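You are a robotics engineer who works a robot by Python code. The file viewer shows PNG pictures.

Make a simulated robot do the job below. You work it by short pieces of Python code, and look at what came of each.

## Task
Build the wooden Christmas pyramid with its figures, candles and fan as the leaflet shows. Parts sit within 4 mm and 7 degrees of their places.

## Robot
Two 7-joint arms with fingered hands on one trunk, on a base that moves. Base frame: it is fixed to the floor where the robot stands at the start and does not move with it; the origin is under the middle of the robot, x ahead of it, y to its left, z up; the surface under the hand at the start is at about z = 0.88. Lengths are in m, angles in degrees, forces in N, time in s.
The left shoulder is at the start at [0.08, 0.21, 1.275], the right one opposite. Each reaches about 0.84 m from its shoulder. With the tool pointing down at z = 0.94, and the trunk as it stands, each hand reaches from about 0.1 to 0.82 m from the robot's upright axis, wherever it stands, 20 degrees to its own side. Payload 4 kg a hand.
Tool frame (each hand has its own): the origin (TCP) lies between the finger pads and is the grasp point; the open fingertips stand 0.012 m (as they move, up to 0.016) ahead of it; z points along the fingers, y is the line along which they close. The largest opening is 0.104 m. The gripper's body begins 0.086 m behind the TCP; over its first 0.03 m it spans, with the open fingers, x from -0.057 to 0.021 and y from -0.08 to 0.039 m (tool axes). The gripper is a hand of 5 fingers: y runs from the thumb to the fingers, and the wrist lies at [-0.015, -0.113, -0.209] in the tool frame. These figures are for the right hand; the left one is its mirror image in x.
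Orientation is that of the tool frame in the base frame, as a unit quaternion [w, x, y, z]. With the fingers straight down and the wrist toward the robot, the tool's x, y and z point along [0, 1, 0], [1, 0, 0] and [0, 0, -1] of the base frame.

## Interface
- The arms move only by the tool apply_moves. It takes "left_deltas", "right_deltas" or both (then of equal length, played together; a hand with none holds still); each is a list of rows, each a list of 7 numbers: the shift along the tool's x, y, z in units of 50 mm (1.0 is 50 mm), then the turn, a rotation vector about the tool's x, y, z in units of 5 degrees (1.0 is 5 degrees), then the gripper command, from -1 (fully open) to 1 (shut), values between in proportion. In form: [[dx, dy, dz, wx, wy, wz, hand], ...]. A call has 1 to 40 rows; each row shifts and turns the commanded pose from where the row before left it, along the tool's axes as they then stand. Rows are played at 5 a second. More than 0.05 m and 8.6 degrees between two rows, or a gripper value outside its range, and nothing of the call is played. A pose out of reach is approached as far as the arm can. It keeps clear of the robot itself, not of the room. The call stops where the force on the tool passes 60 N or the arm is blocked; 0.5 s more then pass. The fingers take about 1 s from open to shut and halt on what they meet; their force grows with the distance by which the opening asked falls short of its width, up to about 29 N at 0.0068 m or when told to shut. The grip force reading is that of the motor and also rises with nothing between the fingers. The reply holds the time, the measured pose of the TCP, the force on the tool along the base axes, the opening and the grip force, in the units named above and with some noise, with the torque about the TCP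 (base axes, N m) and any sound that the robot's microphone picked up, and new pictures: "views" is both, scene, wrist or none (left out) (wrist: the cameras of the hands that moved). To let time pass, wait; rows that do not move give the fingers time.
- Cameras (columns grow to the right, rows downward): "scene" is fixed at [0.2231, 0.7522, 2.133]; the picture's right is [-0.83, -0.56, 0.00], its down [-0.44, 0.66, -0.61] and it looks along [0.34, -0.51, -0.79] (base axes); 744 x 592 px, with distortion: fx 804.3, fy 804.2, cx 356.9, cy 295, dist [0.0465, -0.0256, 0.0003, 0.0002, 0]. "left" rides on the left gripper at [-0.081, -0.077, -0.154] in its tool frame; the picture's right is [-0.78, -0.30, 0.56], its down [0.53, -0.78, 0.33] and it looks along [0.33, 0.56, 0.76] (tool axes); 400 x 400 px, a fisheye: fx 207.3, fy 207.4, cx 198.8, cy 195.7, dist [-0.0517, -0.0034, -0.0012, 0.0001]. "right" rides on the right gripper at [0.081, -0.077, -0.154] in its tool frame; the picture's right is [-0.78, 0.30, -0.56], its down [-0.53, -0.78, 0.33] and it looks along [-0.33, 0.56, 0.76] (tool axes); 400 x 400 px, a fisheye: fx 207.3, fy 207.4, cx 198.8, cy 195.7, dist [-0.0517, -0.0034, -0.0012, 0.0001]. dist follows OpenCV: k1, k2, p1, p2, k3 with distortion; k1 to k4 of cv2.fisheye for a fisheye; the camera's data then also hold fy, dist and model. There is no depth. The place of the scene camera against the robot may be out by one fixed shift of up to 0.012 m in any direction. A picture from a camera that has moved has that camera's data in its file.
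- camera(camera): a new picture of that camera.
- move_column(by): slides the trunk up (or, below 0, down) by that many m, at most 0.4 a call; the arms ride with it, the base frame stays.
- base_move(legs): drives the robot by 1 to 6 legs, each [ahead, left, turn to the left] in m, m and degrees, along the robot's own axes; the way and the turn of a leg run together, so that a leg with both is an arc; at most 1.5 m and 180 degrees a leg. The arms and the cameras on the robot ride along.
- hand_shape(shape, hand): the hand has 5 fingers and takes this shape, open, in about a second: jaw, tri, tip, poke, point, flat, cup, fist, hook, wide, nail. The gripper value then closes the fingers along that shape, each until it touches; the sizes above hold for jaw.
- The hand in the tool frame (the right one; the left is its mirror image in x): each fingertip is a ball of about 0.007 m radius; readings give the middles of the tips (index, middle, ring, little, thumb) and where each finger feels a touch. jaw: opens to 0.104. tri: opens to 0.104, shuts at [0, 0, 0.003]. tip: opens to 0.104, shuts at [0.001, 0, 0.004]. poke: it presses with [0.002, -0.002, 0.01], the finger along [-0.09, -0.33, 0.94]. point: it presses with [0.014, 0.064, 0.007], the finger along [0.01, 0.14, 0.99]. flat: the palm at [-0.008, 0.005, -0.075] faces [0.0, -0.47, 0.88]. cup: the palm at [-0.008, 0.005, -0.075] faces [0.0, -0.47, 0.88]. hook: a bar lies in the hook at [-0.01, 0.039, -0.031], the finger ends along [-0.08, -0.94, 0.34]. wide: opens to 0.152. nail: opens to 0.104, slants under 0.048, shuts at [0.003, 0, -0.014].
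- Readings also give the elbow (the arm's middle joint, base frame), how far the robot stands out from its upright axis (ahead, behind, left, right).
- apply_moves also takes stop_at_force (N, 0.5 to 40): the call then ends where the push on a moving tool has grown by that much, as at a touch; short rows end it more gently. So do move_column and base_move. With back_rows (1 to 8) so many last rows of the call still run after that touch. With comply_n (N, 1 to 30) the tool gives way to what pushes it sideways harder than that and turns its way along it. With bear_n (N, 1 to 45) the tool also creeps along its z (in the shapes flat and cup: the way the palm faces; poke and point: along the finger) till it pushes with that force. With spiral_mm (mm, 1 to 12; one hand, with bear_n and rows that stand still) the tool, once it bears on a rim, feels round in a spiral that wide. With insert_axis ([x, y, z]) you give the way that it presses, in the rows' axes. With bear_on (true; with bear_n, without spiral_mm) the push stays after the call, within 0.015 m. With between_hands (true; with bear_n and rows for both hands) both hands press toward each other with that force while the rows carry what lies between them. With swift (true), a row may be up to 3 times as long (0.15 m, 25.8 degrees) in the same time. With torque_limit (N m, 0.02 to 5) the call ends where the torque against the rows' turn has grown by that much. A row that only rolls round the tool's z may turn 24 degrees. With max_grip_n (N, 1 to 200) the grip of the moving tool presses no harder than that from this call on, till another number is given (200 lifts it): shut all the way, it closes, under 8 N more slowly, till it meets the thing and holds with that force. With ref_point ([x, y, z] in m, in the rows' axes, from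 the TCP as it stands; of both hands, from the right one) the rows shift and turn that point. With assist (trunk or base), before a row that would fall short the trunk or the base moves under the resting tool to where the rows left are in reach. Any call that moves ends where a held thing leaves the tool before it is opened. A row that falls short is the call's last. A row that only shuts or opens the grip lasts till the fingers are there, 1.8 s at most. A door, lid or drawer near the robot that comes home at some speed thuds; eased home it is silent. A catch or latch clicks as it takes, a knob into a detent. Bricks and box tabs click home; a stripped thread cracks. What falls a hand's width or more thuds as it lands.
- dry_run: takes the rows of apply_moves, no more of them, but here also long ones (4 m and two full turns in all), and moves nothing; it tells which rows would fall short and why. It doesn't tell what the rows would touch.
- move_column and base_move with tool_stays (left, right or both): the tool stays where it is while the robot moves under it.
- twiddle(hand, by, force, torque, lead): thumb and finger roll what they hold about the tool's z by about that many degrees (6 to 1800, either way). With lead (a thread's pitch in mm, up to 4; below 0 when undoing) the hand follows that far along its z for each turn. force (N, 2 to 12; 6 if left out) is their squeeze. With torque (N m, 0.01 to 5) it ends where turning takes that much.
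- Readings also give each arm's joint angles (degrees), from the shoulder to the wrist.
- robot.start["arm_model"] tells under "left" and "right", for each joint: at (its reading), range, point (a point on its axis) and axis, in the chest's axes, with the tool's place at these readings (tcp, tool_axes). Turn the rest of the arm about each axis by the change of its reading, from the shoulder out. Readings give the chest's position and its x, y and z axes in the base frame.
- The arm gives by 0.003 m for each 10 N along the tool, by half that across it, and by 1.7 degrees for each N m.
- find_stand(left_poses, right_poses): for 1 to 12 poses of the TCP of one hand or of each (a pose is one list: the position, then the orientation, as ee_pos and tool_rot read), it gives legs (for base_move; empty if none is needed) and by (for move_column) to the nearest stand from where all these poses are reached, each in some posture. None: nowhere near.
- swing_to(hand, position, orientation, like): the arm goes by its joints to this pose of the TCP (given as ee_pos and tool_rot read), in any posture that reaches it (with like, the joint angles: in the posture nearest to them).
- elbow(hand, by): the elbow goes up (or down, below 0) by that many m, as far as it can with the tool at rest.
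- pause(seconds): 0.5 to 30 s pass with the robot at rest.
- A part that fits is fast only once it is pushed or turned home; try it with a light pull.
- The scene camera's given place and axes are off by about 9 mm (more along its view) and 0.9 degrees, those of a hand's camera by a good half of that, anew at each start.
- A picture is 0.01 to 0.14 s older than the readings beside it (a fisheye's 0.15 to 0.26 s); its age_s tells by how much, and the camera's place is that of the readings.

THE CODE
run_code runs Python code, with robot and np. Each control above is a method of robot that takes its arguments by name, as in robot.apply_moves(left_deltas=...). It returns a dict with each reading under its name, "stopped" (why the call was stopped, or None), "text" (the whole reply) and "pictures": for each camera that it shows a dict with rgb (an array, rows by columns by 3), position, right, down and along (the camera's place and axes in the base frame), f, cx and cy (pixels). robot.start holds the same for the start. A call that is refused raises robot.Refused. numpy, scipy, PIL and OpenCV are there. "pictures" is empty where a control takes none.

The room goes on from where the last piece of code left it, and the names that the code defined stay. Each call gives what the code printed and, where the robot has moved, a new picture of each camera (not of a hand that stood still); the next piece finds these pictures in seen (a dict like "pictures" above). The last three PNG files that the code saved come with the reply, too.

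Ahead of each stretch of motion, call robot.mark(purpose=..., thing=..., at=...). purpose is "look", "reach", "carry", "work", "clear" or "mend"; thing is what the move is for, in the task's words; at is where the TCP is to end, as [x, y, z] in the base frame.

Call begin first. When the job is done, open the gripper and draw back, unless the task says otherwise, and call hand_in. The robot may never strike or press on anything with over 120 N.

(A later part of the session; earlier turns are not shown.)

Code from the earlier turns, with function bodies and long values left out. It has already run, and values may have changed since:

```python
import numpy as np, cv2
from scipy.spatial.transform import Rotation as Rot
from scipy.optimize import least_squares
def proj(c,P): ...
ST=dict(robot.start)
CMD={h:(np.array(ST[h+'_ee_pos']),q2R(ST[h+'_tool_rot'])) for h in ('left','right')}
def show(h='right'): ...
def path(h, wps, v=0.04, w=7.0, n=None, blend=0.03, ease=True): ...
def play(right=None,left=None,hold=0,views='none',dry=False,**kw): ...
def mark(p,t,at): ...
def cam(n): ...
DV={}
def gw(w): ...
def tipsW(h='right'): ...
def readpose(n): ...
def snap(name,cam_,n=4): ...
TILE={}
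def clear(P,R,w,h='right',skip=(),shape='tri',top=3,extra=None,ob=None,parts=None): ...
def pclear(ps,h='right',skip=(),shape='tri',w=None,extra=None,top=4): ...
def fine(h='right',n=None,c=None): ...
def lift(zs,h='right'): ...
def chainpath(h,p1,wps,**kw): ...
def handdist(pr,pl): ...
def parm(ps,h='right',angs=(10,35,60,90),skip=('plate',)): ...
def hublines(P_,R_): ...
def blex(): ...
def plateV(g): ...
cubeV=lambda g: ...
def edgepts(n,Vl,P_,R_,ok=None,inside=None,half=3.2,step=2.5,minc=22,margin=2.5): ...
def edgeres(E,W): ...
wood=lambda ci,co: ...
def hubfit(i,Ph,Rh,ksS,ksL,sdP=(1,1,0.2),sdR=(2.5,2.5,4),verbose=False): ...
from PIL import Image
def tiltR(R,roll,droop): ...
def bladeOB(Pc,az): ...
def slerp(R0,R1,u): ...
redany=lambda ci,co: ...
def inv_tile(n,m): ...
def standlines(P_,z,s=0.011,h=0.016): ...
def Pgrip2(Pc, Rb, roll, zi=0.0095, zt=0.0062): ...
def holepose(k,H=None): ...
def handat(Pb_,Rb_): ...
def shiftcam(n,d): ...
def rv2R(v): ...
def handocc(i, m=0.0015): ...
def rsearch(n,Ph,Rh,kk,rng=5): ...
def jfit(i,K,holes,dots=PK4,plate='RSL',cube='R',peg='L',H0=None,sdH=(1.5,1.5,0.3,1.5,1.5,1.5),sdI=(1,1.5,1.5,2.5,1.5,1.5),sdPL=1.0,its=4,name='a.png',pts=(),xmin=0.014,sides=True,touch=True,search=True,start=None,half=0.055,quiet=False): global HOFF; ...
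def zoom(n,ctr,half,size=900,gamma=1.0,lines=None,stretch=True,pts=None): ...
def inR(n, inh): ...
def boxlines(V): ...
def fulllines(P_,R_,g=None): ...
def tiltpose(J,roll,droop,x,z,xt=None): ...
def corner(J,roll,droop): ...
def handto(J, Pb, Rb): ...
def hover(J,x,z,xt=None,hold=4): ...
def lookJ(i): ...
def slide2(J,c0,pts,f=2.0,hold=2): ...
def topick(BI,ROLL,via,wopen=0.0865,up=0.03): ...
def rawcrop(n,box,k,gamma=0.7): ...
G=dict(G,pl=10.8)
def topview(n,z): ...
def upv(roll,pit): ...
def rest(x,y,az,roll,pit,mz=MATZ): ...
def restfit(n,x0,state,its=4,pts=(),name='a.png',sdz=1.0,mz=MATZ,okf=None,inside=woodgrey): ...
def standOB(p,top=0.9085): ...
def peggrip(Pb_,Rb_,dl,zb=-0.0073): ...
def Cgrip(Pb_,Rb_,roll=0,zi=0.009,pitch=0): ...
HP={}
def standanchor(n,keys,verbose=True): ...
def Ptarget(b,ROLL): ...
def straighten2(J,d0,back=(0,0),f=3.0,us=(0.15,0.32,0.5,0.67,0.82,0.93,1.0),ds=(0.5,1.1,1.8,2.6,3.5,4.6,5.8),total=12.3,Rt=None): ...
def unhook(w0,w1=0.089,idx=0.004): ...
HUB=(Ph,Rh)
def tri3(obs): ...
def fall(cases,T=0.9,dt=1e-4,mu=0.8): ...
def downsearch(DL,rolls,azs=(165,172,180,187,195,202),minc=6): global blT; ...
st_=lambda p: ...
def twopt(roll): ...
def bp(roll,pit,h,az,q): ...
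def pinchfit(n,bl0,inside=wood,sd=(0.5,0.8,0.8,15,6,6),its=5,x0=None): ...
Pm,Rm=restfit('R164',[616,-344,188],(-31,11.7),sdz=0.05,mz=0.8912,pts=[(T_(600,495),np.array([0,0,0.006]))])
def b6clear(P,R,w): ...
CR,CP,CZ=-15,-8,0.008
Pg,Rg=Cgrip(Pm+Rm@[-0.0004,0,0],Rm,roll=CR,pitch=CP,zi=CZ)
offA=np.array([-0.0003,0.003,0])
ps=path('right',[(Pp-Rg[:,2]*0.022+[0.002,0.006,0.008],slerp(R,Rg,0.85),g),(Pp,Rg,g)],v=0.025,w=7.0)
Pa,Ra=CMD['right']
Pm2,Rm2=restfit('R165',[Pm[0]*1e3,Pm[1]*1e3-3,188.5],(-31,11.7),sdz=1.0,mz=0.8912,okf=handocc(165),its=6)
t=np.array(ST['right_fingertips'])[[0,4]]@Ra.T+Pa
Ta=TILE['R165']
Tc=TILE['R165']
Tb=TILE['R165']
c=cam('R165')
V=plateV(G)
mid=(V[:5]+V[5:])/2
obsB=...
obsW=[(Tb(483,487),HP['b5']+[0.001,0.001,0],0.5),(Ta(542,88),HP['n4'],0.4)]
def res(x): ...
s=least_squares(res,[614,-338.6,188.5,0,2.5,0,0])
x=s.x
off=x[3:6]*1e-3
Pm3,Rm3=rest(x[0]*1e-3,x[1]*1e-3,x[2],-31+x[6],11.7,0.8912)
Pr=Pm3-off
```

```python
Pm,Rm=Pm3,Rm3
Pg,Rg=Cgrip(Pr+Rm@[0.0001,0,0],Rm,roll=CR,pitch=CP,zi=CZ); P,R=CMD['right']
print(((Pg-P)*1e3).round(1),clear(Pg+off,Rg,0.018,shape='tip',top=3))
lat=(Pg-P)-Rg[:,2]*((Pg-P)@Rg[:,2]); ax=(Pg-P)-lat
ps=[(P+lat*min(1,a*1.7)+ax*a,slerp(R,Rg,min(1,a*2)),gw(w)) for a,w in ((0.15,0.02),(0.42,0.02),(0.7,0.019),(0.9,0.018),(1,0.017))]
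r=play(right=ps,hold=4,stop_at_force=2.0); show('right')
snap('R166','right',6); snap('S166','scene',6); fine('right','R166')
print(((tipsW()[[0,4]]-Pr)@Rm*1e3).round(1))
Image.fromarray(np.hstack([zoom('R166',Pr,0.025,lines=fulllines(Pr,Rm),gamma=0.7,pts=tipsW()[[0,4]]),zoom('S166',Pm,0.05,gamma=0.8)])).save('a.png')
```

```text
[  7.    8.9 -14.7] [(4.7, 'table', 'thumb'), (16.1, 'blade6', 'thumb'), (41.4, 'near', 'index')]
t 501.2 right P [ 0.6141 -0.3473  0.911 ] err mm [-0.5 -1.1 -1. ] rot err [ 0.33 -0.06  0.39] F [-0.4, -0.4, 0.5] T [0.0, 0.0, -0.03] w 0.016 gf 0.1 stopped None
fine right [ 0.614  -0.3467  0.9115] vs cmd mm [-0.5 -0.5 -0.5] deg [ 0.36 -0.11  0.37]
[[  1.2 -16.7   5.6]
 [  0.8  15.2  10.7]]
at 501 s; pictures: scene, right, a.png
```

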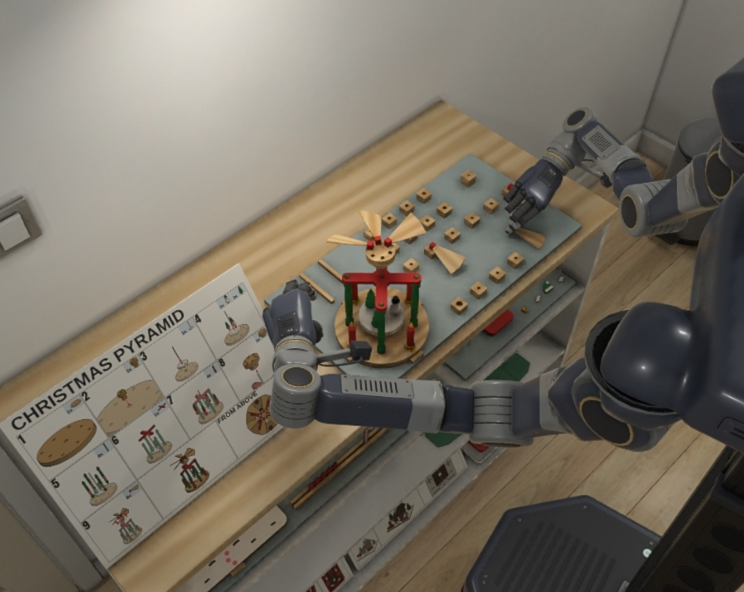

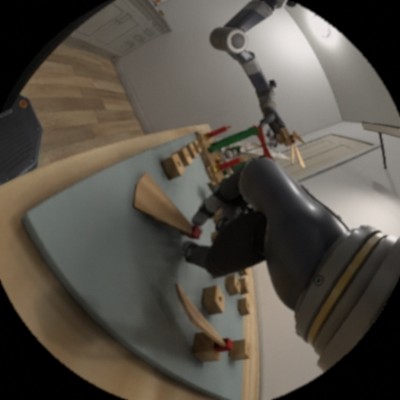

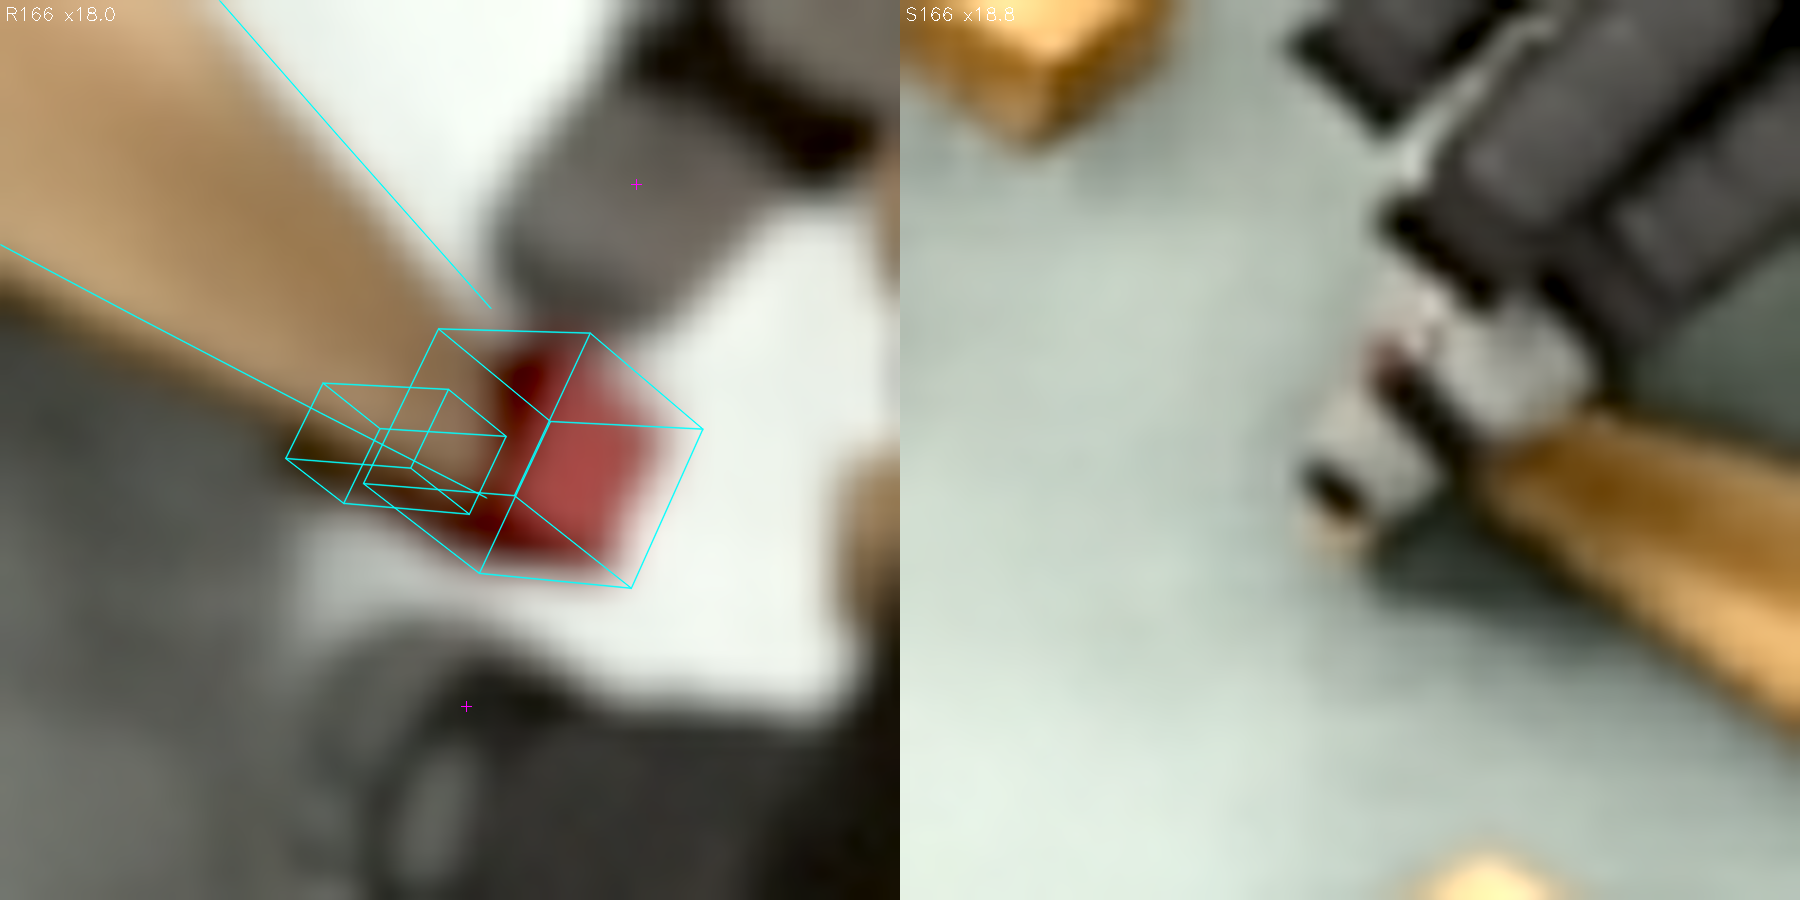

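```python
P,R=CMD['right']; d=Rm@np.array([-0.3,0.6,-0.7])*1e-3
ps=[(P+d*0.7,R,gw(0.0135)),(P+d,R,gw(0.0105)),(P+d,R,1.0)]
r=play(right=ps,hold=4,max_grip_n=9); show('right'); print(ST['right_touch'],ST['right_fingertips'])
snap('R167','right',6); snap('S167','scene',6); fine('right','R167')
print(((tipsW()[[0,4]]-Pr)@Rm*1e3).round(1))
Image.fromarray(np.hstack([zoom('R167',Pr,0.025,lines=fulllines(Pr,Rm),gamma=0.7,pts=tipsW()[[0,4]]),zoom('R167',Pr+Rm@[0.033,0,0],0.055,lines=fulllines(Pr,Rm),gamma=0.7)])).save('a.png')
```

```text
t 503.3 right P [ 0.6144 -0.3458  0.9104] err mm [-0.1  1.  -0.3] rot err [ 0.09 -0.06  0.02] F [-1.0, -0.2, 0.7] T [0.02, -0.02, 0.0] w 0.0112 gf 9.0 stopped None
[[0.0012, 0.0051, 0.0031], None, None, None, [-0.0002, -0.0048, 0.0025]] [[0.0018, 0.0098, 0.0025], [-0.009, -0.0016, -0.0588], [-0.025, -0.0052, -0.0653], [-0.0369, -0.005, -0.0715], [0.0013, -0.0109, 0.0023]]
fine right [ 0.6141 -0.3455  0.9114] vs cmd mm [-0.4  1.3  0.7] deg [0.08 0.03 0.01]
[[  2.4 -10.1   6.4]
 [  1.9  10.3   9.5]]
at 503 s; pictures: scene, right, a.png
```

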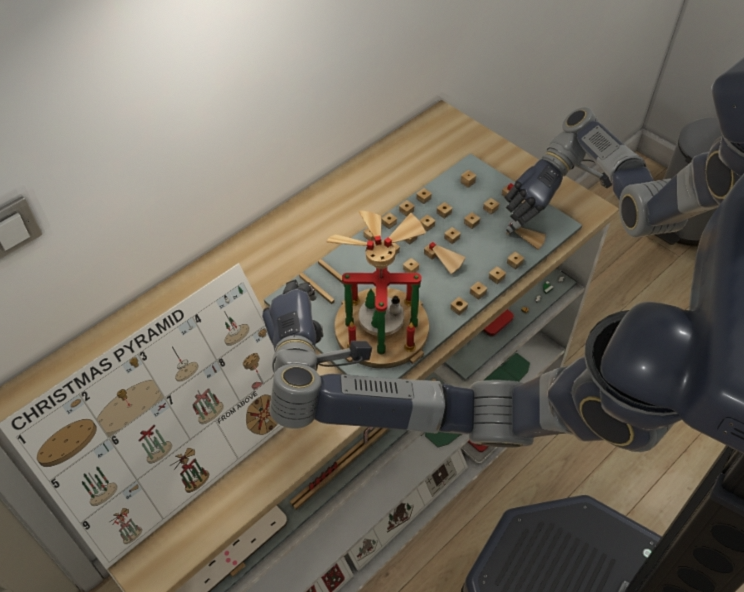

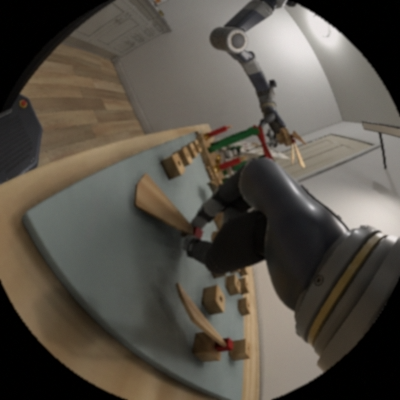

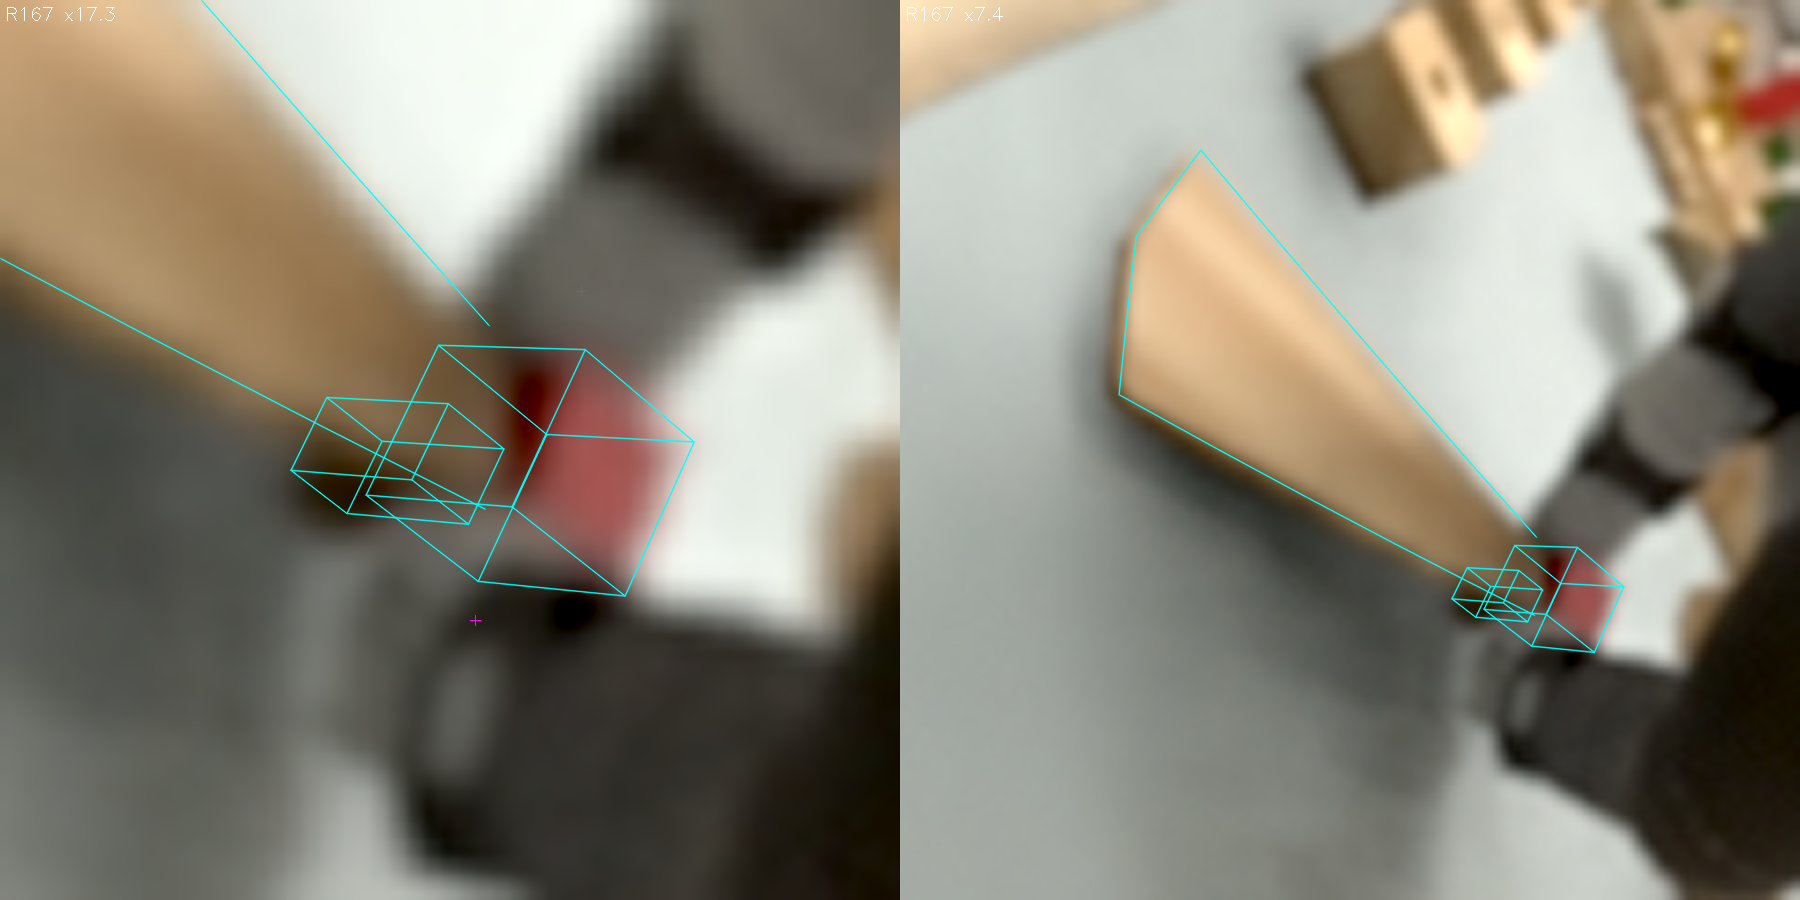

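```python
P,R=CMD['right']; Rb_=Rm@rv2R([5,0,0]); ctr=Pr+Rm@[0.0008,0,0.0075]; Pb_=ctr-Rb_@[0,0,0.0075]; blT=(R.T@(Pb_-P),R.T@Rb_)
K=2; h=holepose(K); Ph_,Rh_=handat(h['Hk']+[0,0,0.025],h['Rk']); print(Ph_,np.degrees(Rot.from_matrix(Rh_@R.T).magnitude()))
Pw=np.array([0.622,-0.30,0.985]); Rw=slerp(R,Rh_,0.42)
ps=lift([0.002,0.005,0.010]); ps=chainpath('right',ps,[(P+[0.001,0.008,0.032],slerp(R,Rh_,0.08),1.0),(Pw,Rw,1.0)],v=0.022,w=6.0,ease=True)
print(len(ps),pclear(ps[2:],'right',shape='tip',w=0.011,extra=blex(),top=4),parm(ps,'right'))
tx=play(right=ps,dry=True); print(tx[:40])
mark('carry','blade',Ph_)
r=play(right=ps,hold=4); show('right'); print(ST['right_touch'],ST['right_fingertips'])
snap('R168','right',8); snap('S168','scene',6); fine('right','R168')
P,R=CMD['right']; Pb_,Rb_=P+R@blT[0],R@blT[1]
Image.fromarray(np.hstack([zoom('R168',Pb_+Rb_@[0.033,0,0],0.055,lines=fulllines(Pb_,Rb_),gamma=0.7),zoom('S168',Pb_+Rb_@[0.033,0,0],0.07,gamma=0.8)])).save('a.png')
```

```text
[0.6933 0.0202 1.147 ] 64.1990194838687
10 [(4.8, 'table', 'held', 0), (18.7, 'blade6', 'thumb', 0), (36.8, 'near', 'held', 3), (41.2, 'blade5', 'thumb', 0)] (102, 'blade6', 10, 0)
every row is in reach
right fingertips a
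t 506.4 right P [ 0.6224 -0.2998  0.9834] err mm [ 0.4  0.2 -1.6] rot err [-0.37 -0.14 -0.16] F [0.1, -0.2, 0.1] T [0.03, -0.02, 0.01] w 0.0111 gf 9.3 stopped None
[[0.0008, 0.0053, 0.0029], None, None, None, [-0.0002, -0.0041, 0.0027]] [[0.0006, 0.0093, 0.0026], [-0.009, -0.0016, -0.0588], [-0.025, -0.0052, -0.0653], [-0.0369, -0.005, -0.0715], [0.0013, -0.0109, 0.0023]]
fine right [ 0.6218 -0.2998  0.9847] vs cmd mm [-0.2  0.2 -0.3] deg [-0.36 -0.21 -0.15]
at 506 s; pictures: scene, right, a.png
```

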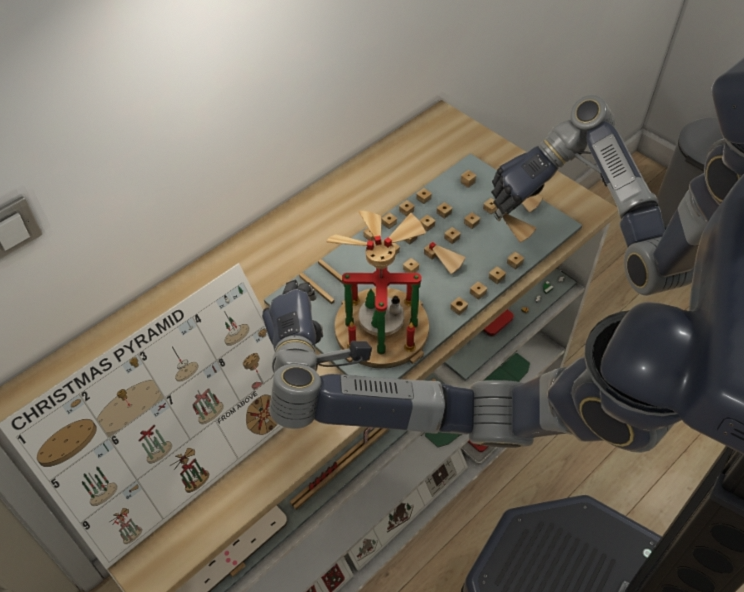

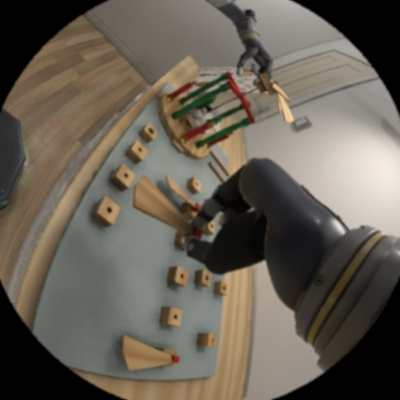

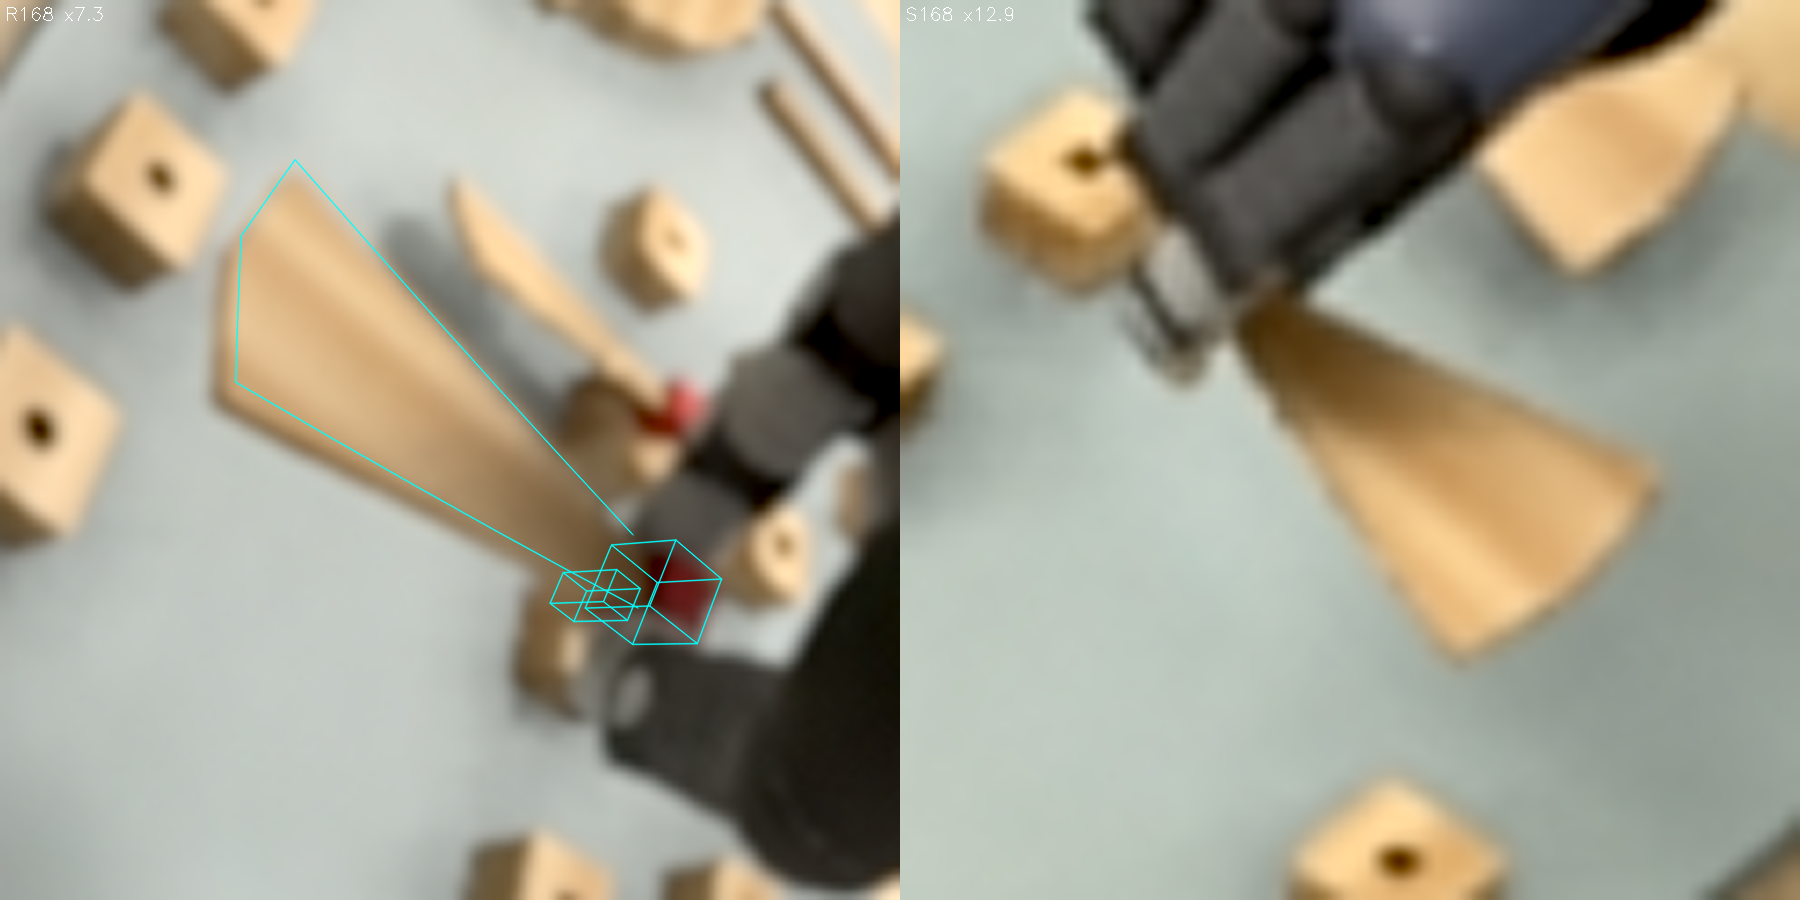

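```python
def inhandfit(nR,nS,bl0,sd=(1.5,0.4,1.5,5,5,3),its=5,piv=np.array([0,0,0.0075]),cube=True,nL=None,sdo=2.0,name='a.png'):
    Pr,Rr=readpose(nR); Pb0,Rb0=Pr+Rr@bl0[0],Rr@bl0[1]; V=plateV(G); ii=int(nR[1:]); occ=handocc(ii)
    def po(x):
        R_=Rb0@Rot.from_rotvec(np.radians(x[3:6])).as_matrix(); return Pb0+Rb0@(piv+x[:3]*1e-3)-R_@piv,R_
    x=np.zeros(9); x[6:9]=[0,2,0]
    for it in range(its):
        P_,R_=po(x); o=x[6:9]*1e-3
        E=[(V,edgepts(nR,V,P_,R_,ok=lambda q,w,c:q[0]>0.02 and occ(q,w,c),inside=wood,half=4.0),0)]
        if cube: E.append((cubeV(G),edgepts(nR,cubeV(G),P_,R_,ok=occ,inside=redany,half=3.0,margin=1.8,step=1.8),0))
        for n in (nS,nL):
            if n: E.append((V,edgepts(n,V,P_+o,R_,ok=lambda q,w,c:q[0]>0.025,inside=wood,half=4.0 if it<2 else 3.0),1))
        def res(x):
            p,r_=po(x); return np.r_[np.concatenate([edgeres(e,V_@r_.T+p+k*x[6:9]*1e-3)/0.35 for V_,e,k in E if e]),x[:6]/np.array(sd),(x[6:9]-[0,2,0])/sdo]
        s=least_squares(res,x,loss='soft_l1'); x=s.x
    P_,R_=po(x); o=x[6:9]*1e-3
    print(x.round(1),'sd',np.sqrt(np.diag(np.linalg.inv(s.jac.T@s.jac))).round(1),[(len(e),np.median(edgeres(e,V_@R_.T+P_+k*o)).round(2),np.std(edgeres(e,V_@R_.T+P_+k*o)).round(2)) for V_,e,k in E if e])
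    Image.fromarray(np.hstack([zoom(nR,P_+R_@[0.033,0,0],0.055,lines=fulllines(P_,R_),gamma=0.7),zoom(nS,P_+R_@[0.033,0,0],0.06,lines=fulllines(P_+o,R_),gamma=0.8)])).save(name)
    return (Rr.T@(P_-Pr),Rr.T@R_)
bl=inhandfit('R168','S168',blT); print(bl)
t=np.array(ST['right_fingertips'])[[0,4]]; print(((t-bl[0])@bl[1]*1e3).round(1))
```

```text
[-0.8 -0.1 -0.7 -3.8  2.1  0.4 -1.8 -1.5  1. ] sd [0.3 0.3 0.5 0.4 0.5 0.3 0.7 2.1 2.1] [(42, np.float64(-0.09), np.float64(0.23)), (7, np.float64(-0.19), np.float64(0.13)), (16, np.float64(-0.06), np.float64(0.37))]
(array([0.0014, 0.0005, 0.0113]), array([[ 0.9747,  0.0253, -0.2219],
       [ 0.0009, -0.994 , -0.1094],
       [-0.2233,  0.1065, -0.9689]]))
[[ 1.2 -9.7  7.6]
 [ 1.9 10.4 10. ]]
at 506 s; pictures: a.png
```

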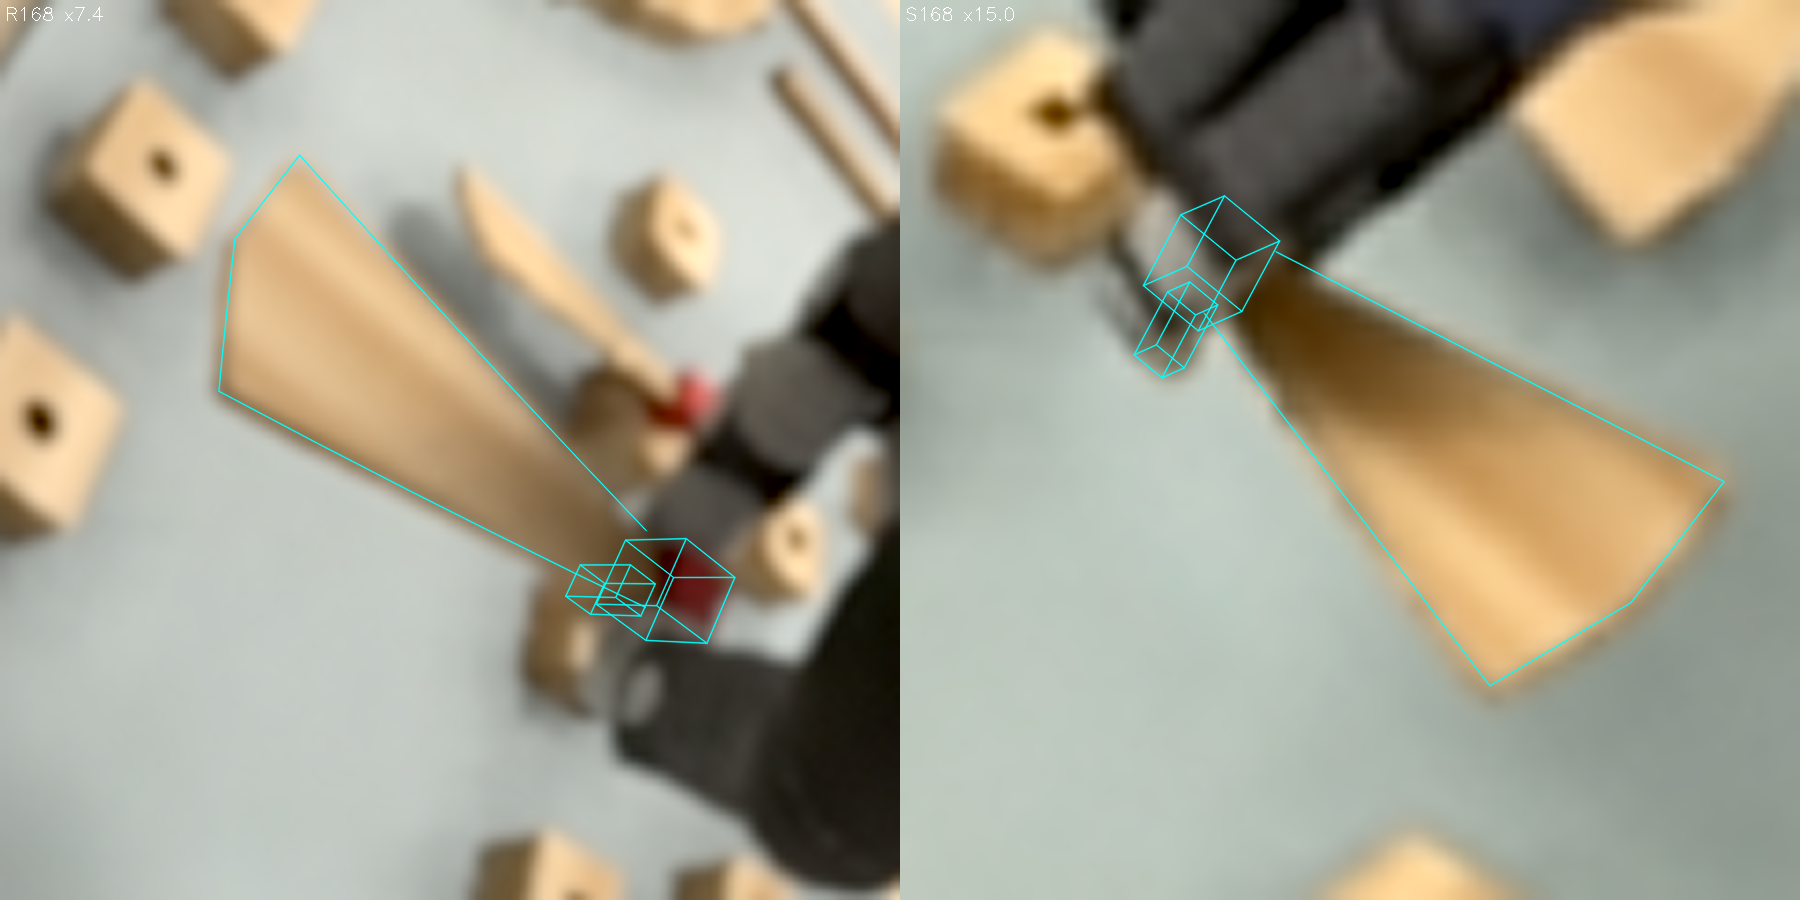

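```python
blT=bl
lookJ(169)
print(HUB[0],np.degrees(Rot.from_matrix(HUB[1]).as_euler('ZYX')))
def fanlines(H,ks):
    L=[]
    for k in ks: h=holepose(k,H); L+=fulllines(h['Hk']+h['Rk'][:,2]*0.001,h['Rk'])
    return L
L=hublines(*HUB)+fanlines(HUB,(0,4,5))
Image.fromarray(np.hstack([zoom('S169',HUB[0],0.10,lines=L,gamma=0.8),zoom('L169',HUB[0],0.10,lines=L,gamma=0.7)])).save('a.png')
```

```text
fine right [ 0.6218 -0.2998  0.9847] vs cmd mm [0. 0. 0.] deg [0. 0. 0.]
[0.7045 0.0069 1.1112] [13.8148  2.72   -0.893 ]
at 506 s; pictures: a.png
```

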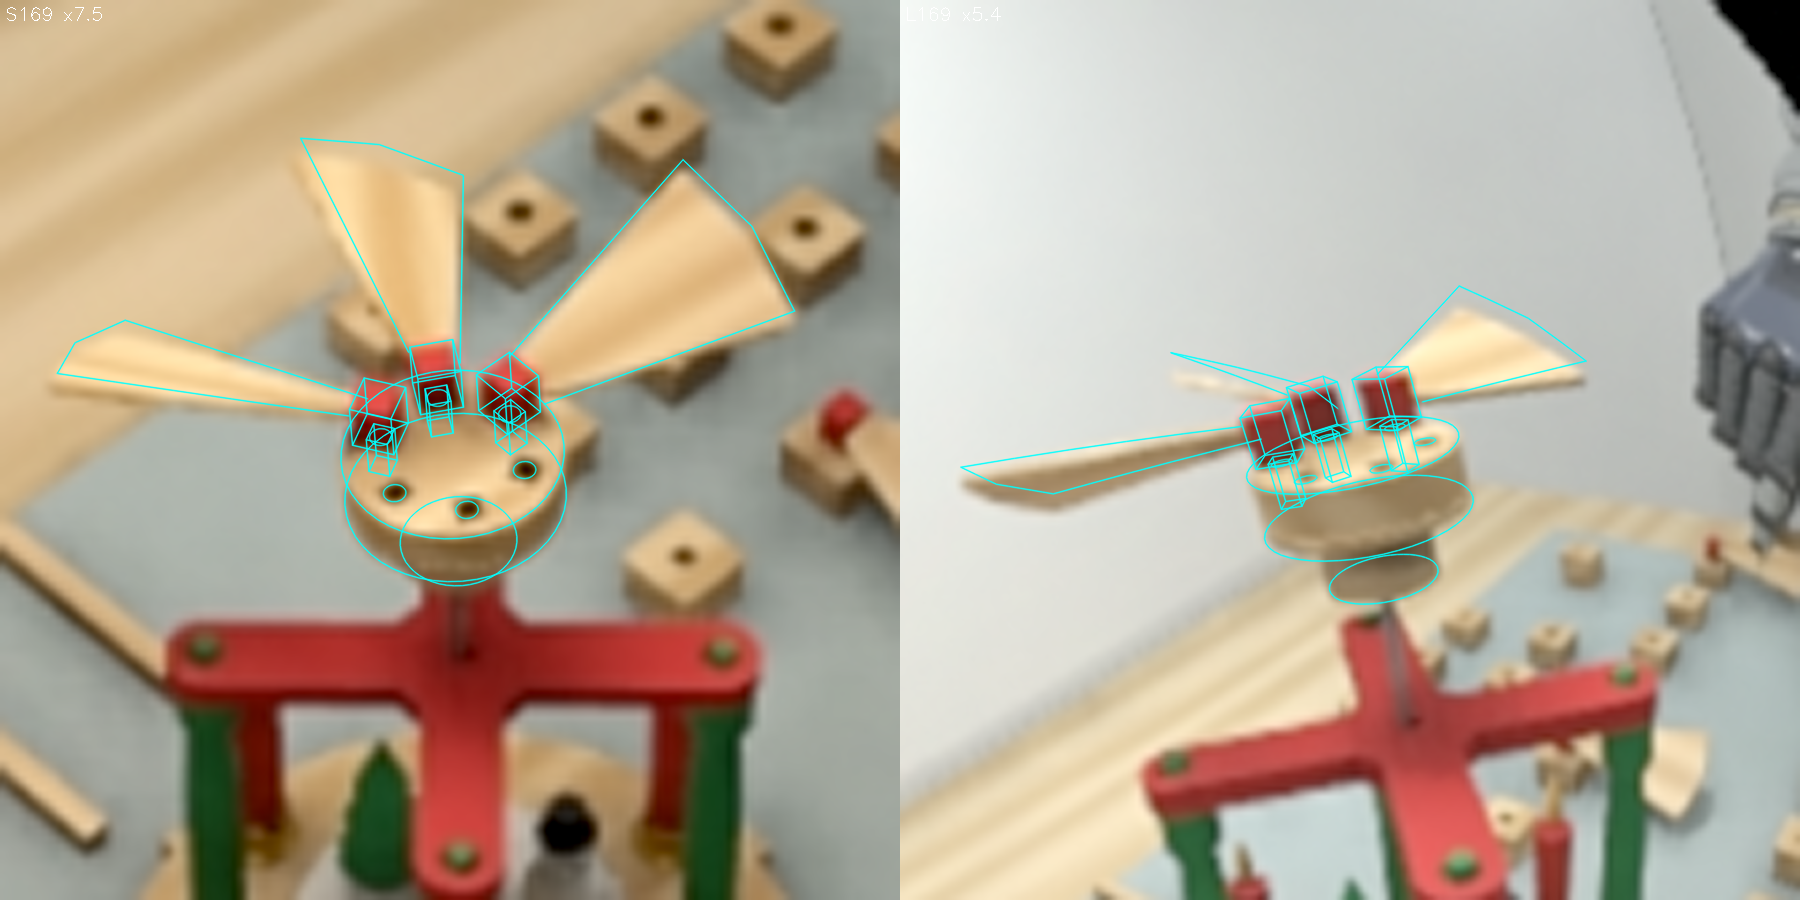

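```python
H2=hubfit(169,*HUB,[1,2,3],[1,2,3]); print(H2[0],np.degrees(Rot.from_matrix(H2[1]).as_euler('ZYX')))
HUB=H2
RO,DR,K=-9,-8,2
Pe,Re=handat(*tiltpose(holepose(K),RO,DR,2.5,8)); P,R=CMD['right']; offH=np.array([0,0.0,0])
ps=path('right',[(np.array([0.632,-0.215,1.13]),slerp(R,Re,0.4),1.0),(np.array([0.668,-0.07,1.195]),slerp(R,Re,0.85),1.0),(Pe+[-0.002,-0.004,0.028],Re,1.0),(Pe,Re,1.0)],v=0.036,w=7.0,blend=0.05)
ps=ps[:-1]+[(Pe+[0,0,0.002],Re,1.0),(Pe,Re,1.0)]
print(len(ps),pclear(ps,'right',shape='tip',w=0.011,top=5),pclear(ps,'right',shape='tip',w=0.011,extra=blex(),top=5),parm(ps,'right'),min(handdist(ps,[CMD['left']])))
for dz in (0,-5,-10):
    for a,b in ((RO,DR),(0,0)):
        P_,R_=handat(*tiltpose(holepose(K),a,b,0.3,dz)); print(dz,a,clear(P_,R_,0.011,shape='tip',top=4))
print(play(right=ps,dry=True))
```

```text
[0.7044 0.0065 1.1112] [14.2277  1.8284 -0.763 ]
16 [(14.1, 'fan257', 'thumb', 15), (16.0, 'fan17', 'index', 15), (19.9, 'hub', 'thumb', 15), (23.8, 'fan317', 'thumb', 15), (32.1, 'spindle', 'thumb', 15)] [(9.9, 'hub', 'held', 15), (14.1, 'fan257', 'thumb', 15), (15.3, 'fan17', 'held', 15), (21.0, 'fan317', 'held', 15), (22.8, 'spindle', 'held', 15)] (128, 'fan257', 10, 15) 87
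0 -9 [(8.1, 'fan257', 'thumb'), (10.5, 'fan17', 'index'), (12.0, 'hub', 'thumb'), (19.5, 'fan317', 'index')]
0 0 [(9.9, 'hub', 'index'), (11.4, 'fan257', 'thumb'), (11.8, 'fan17', 'index'), (21.7, 'fan317', 'thumb')]
-5 -9 [(7.0, 'hub', 'thumb'), (7.2, 'fan257', 'thumb'), (9.4, 'fan17', 'index'), (18.8, 'fan317', 'index')]
-5 0 [(4.9, 'hub', 'index'), (10.2, 'fan257', 'thumb'), (11.4, 'fan17', 'index'), (19.7, 'spindle', 'index')]
-10 -9 [(2.0, 'hub', 'thumb'), (7.2, 'fan257', 'thumb'), (9.4, 'fan17', 'index'), (15.1, 'spindle', 'thumb')]
-10 0 [(-0.1, 'hub', 'index'), (10.1, 'fan257', 'thumb'), (11.4, 'fan17', 'index'), (15.5, 'spindle', 'index')]
every row is in reach
right fingertips at the last pose, as now bent (base frame): [[0.701, 0.025, 1.139], [0.696, 0.013, 1.201], [0.704, 0.0, 1.208], [0.712, -0.009, 1.215], [0.686, 0.011, 1.139]]
at 506 s; pictures: scene
```

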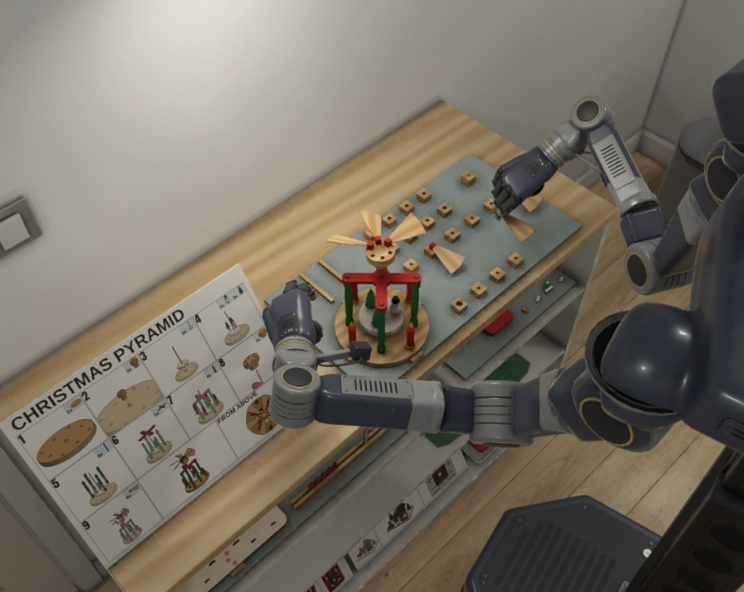

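```python
mark('carry','blade',handat(holepose(K)['Hk'],holepose(K)['Rk'])[0])
ps=ps[:-2]+[(Pe+[0,-0.0003,0.005],Re,1.0),(Pe+[0,0,0.0015],Re,1.0),(Pe,Re,1.0)]
r=play(right=ps,hold=4); show('right'); print(ST['right_touch'])
lookJ(170)
P,R=CMD['right']; Pb_,Rb_=P+R@blT[0],R@blT[1]; L=hublines(*HUB)+fulllines(Pb_,Rb_); hk=holepose(K)['Hk']
Image.fromarray(np.hstack([zoom(n,hk+[0,0,0.008],0.05,size=660,lines=L,gamma=0.7) for n in ('R170','S170','L170')])).save('a.png')
Image.fromarray(np.hstack([zoom(n,hk+[0,0,0.008],0.05,size=660,gamma=0.7) for n in ('R170','S170','L170')])).save('b.png')
```

```text
t 511.3 right P [0.6947 0.0164 1.1418] err mm [ 1.9 -2.7 -0.3] rot err [-0.05  0.05 -0.19] F [0.2, -0.2, -0.3] T [-0.01, -0.01, -0.02] w 0.0111 gf 9.2 stopped None
[[0.0008, 0.0054, 0.0031], None, None, None, [0.0004, -0.0052, 0.0029]]
fine right [0.6948 0.0164 1.1414] vs cmd mm [ 1.9 -2.6 -0.7] deg [-0.09 -0.01 -0.15]
at 511 s; pictures: scene, right, a.png, b.png
```

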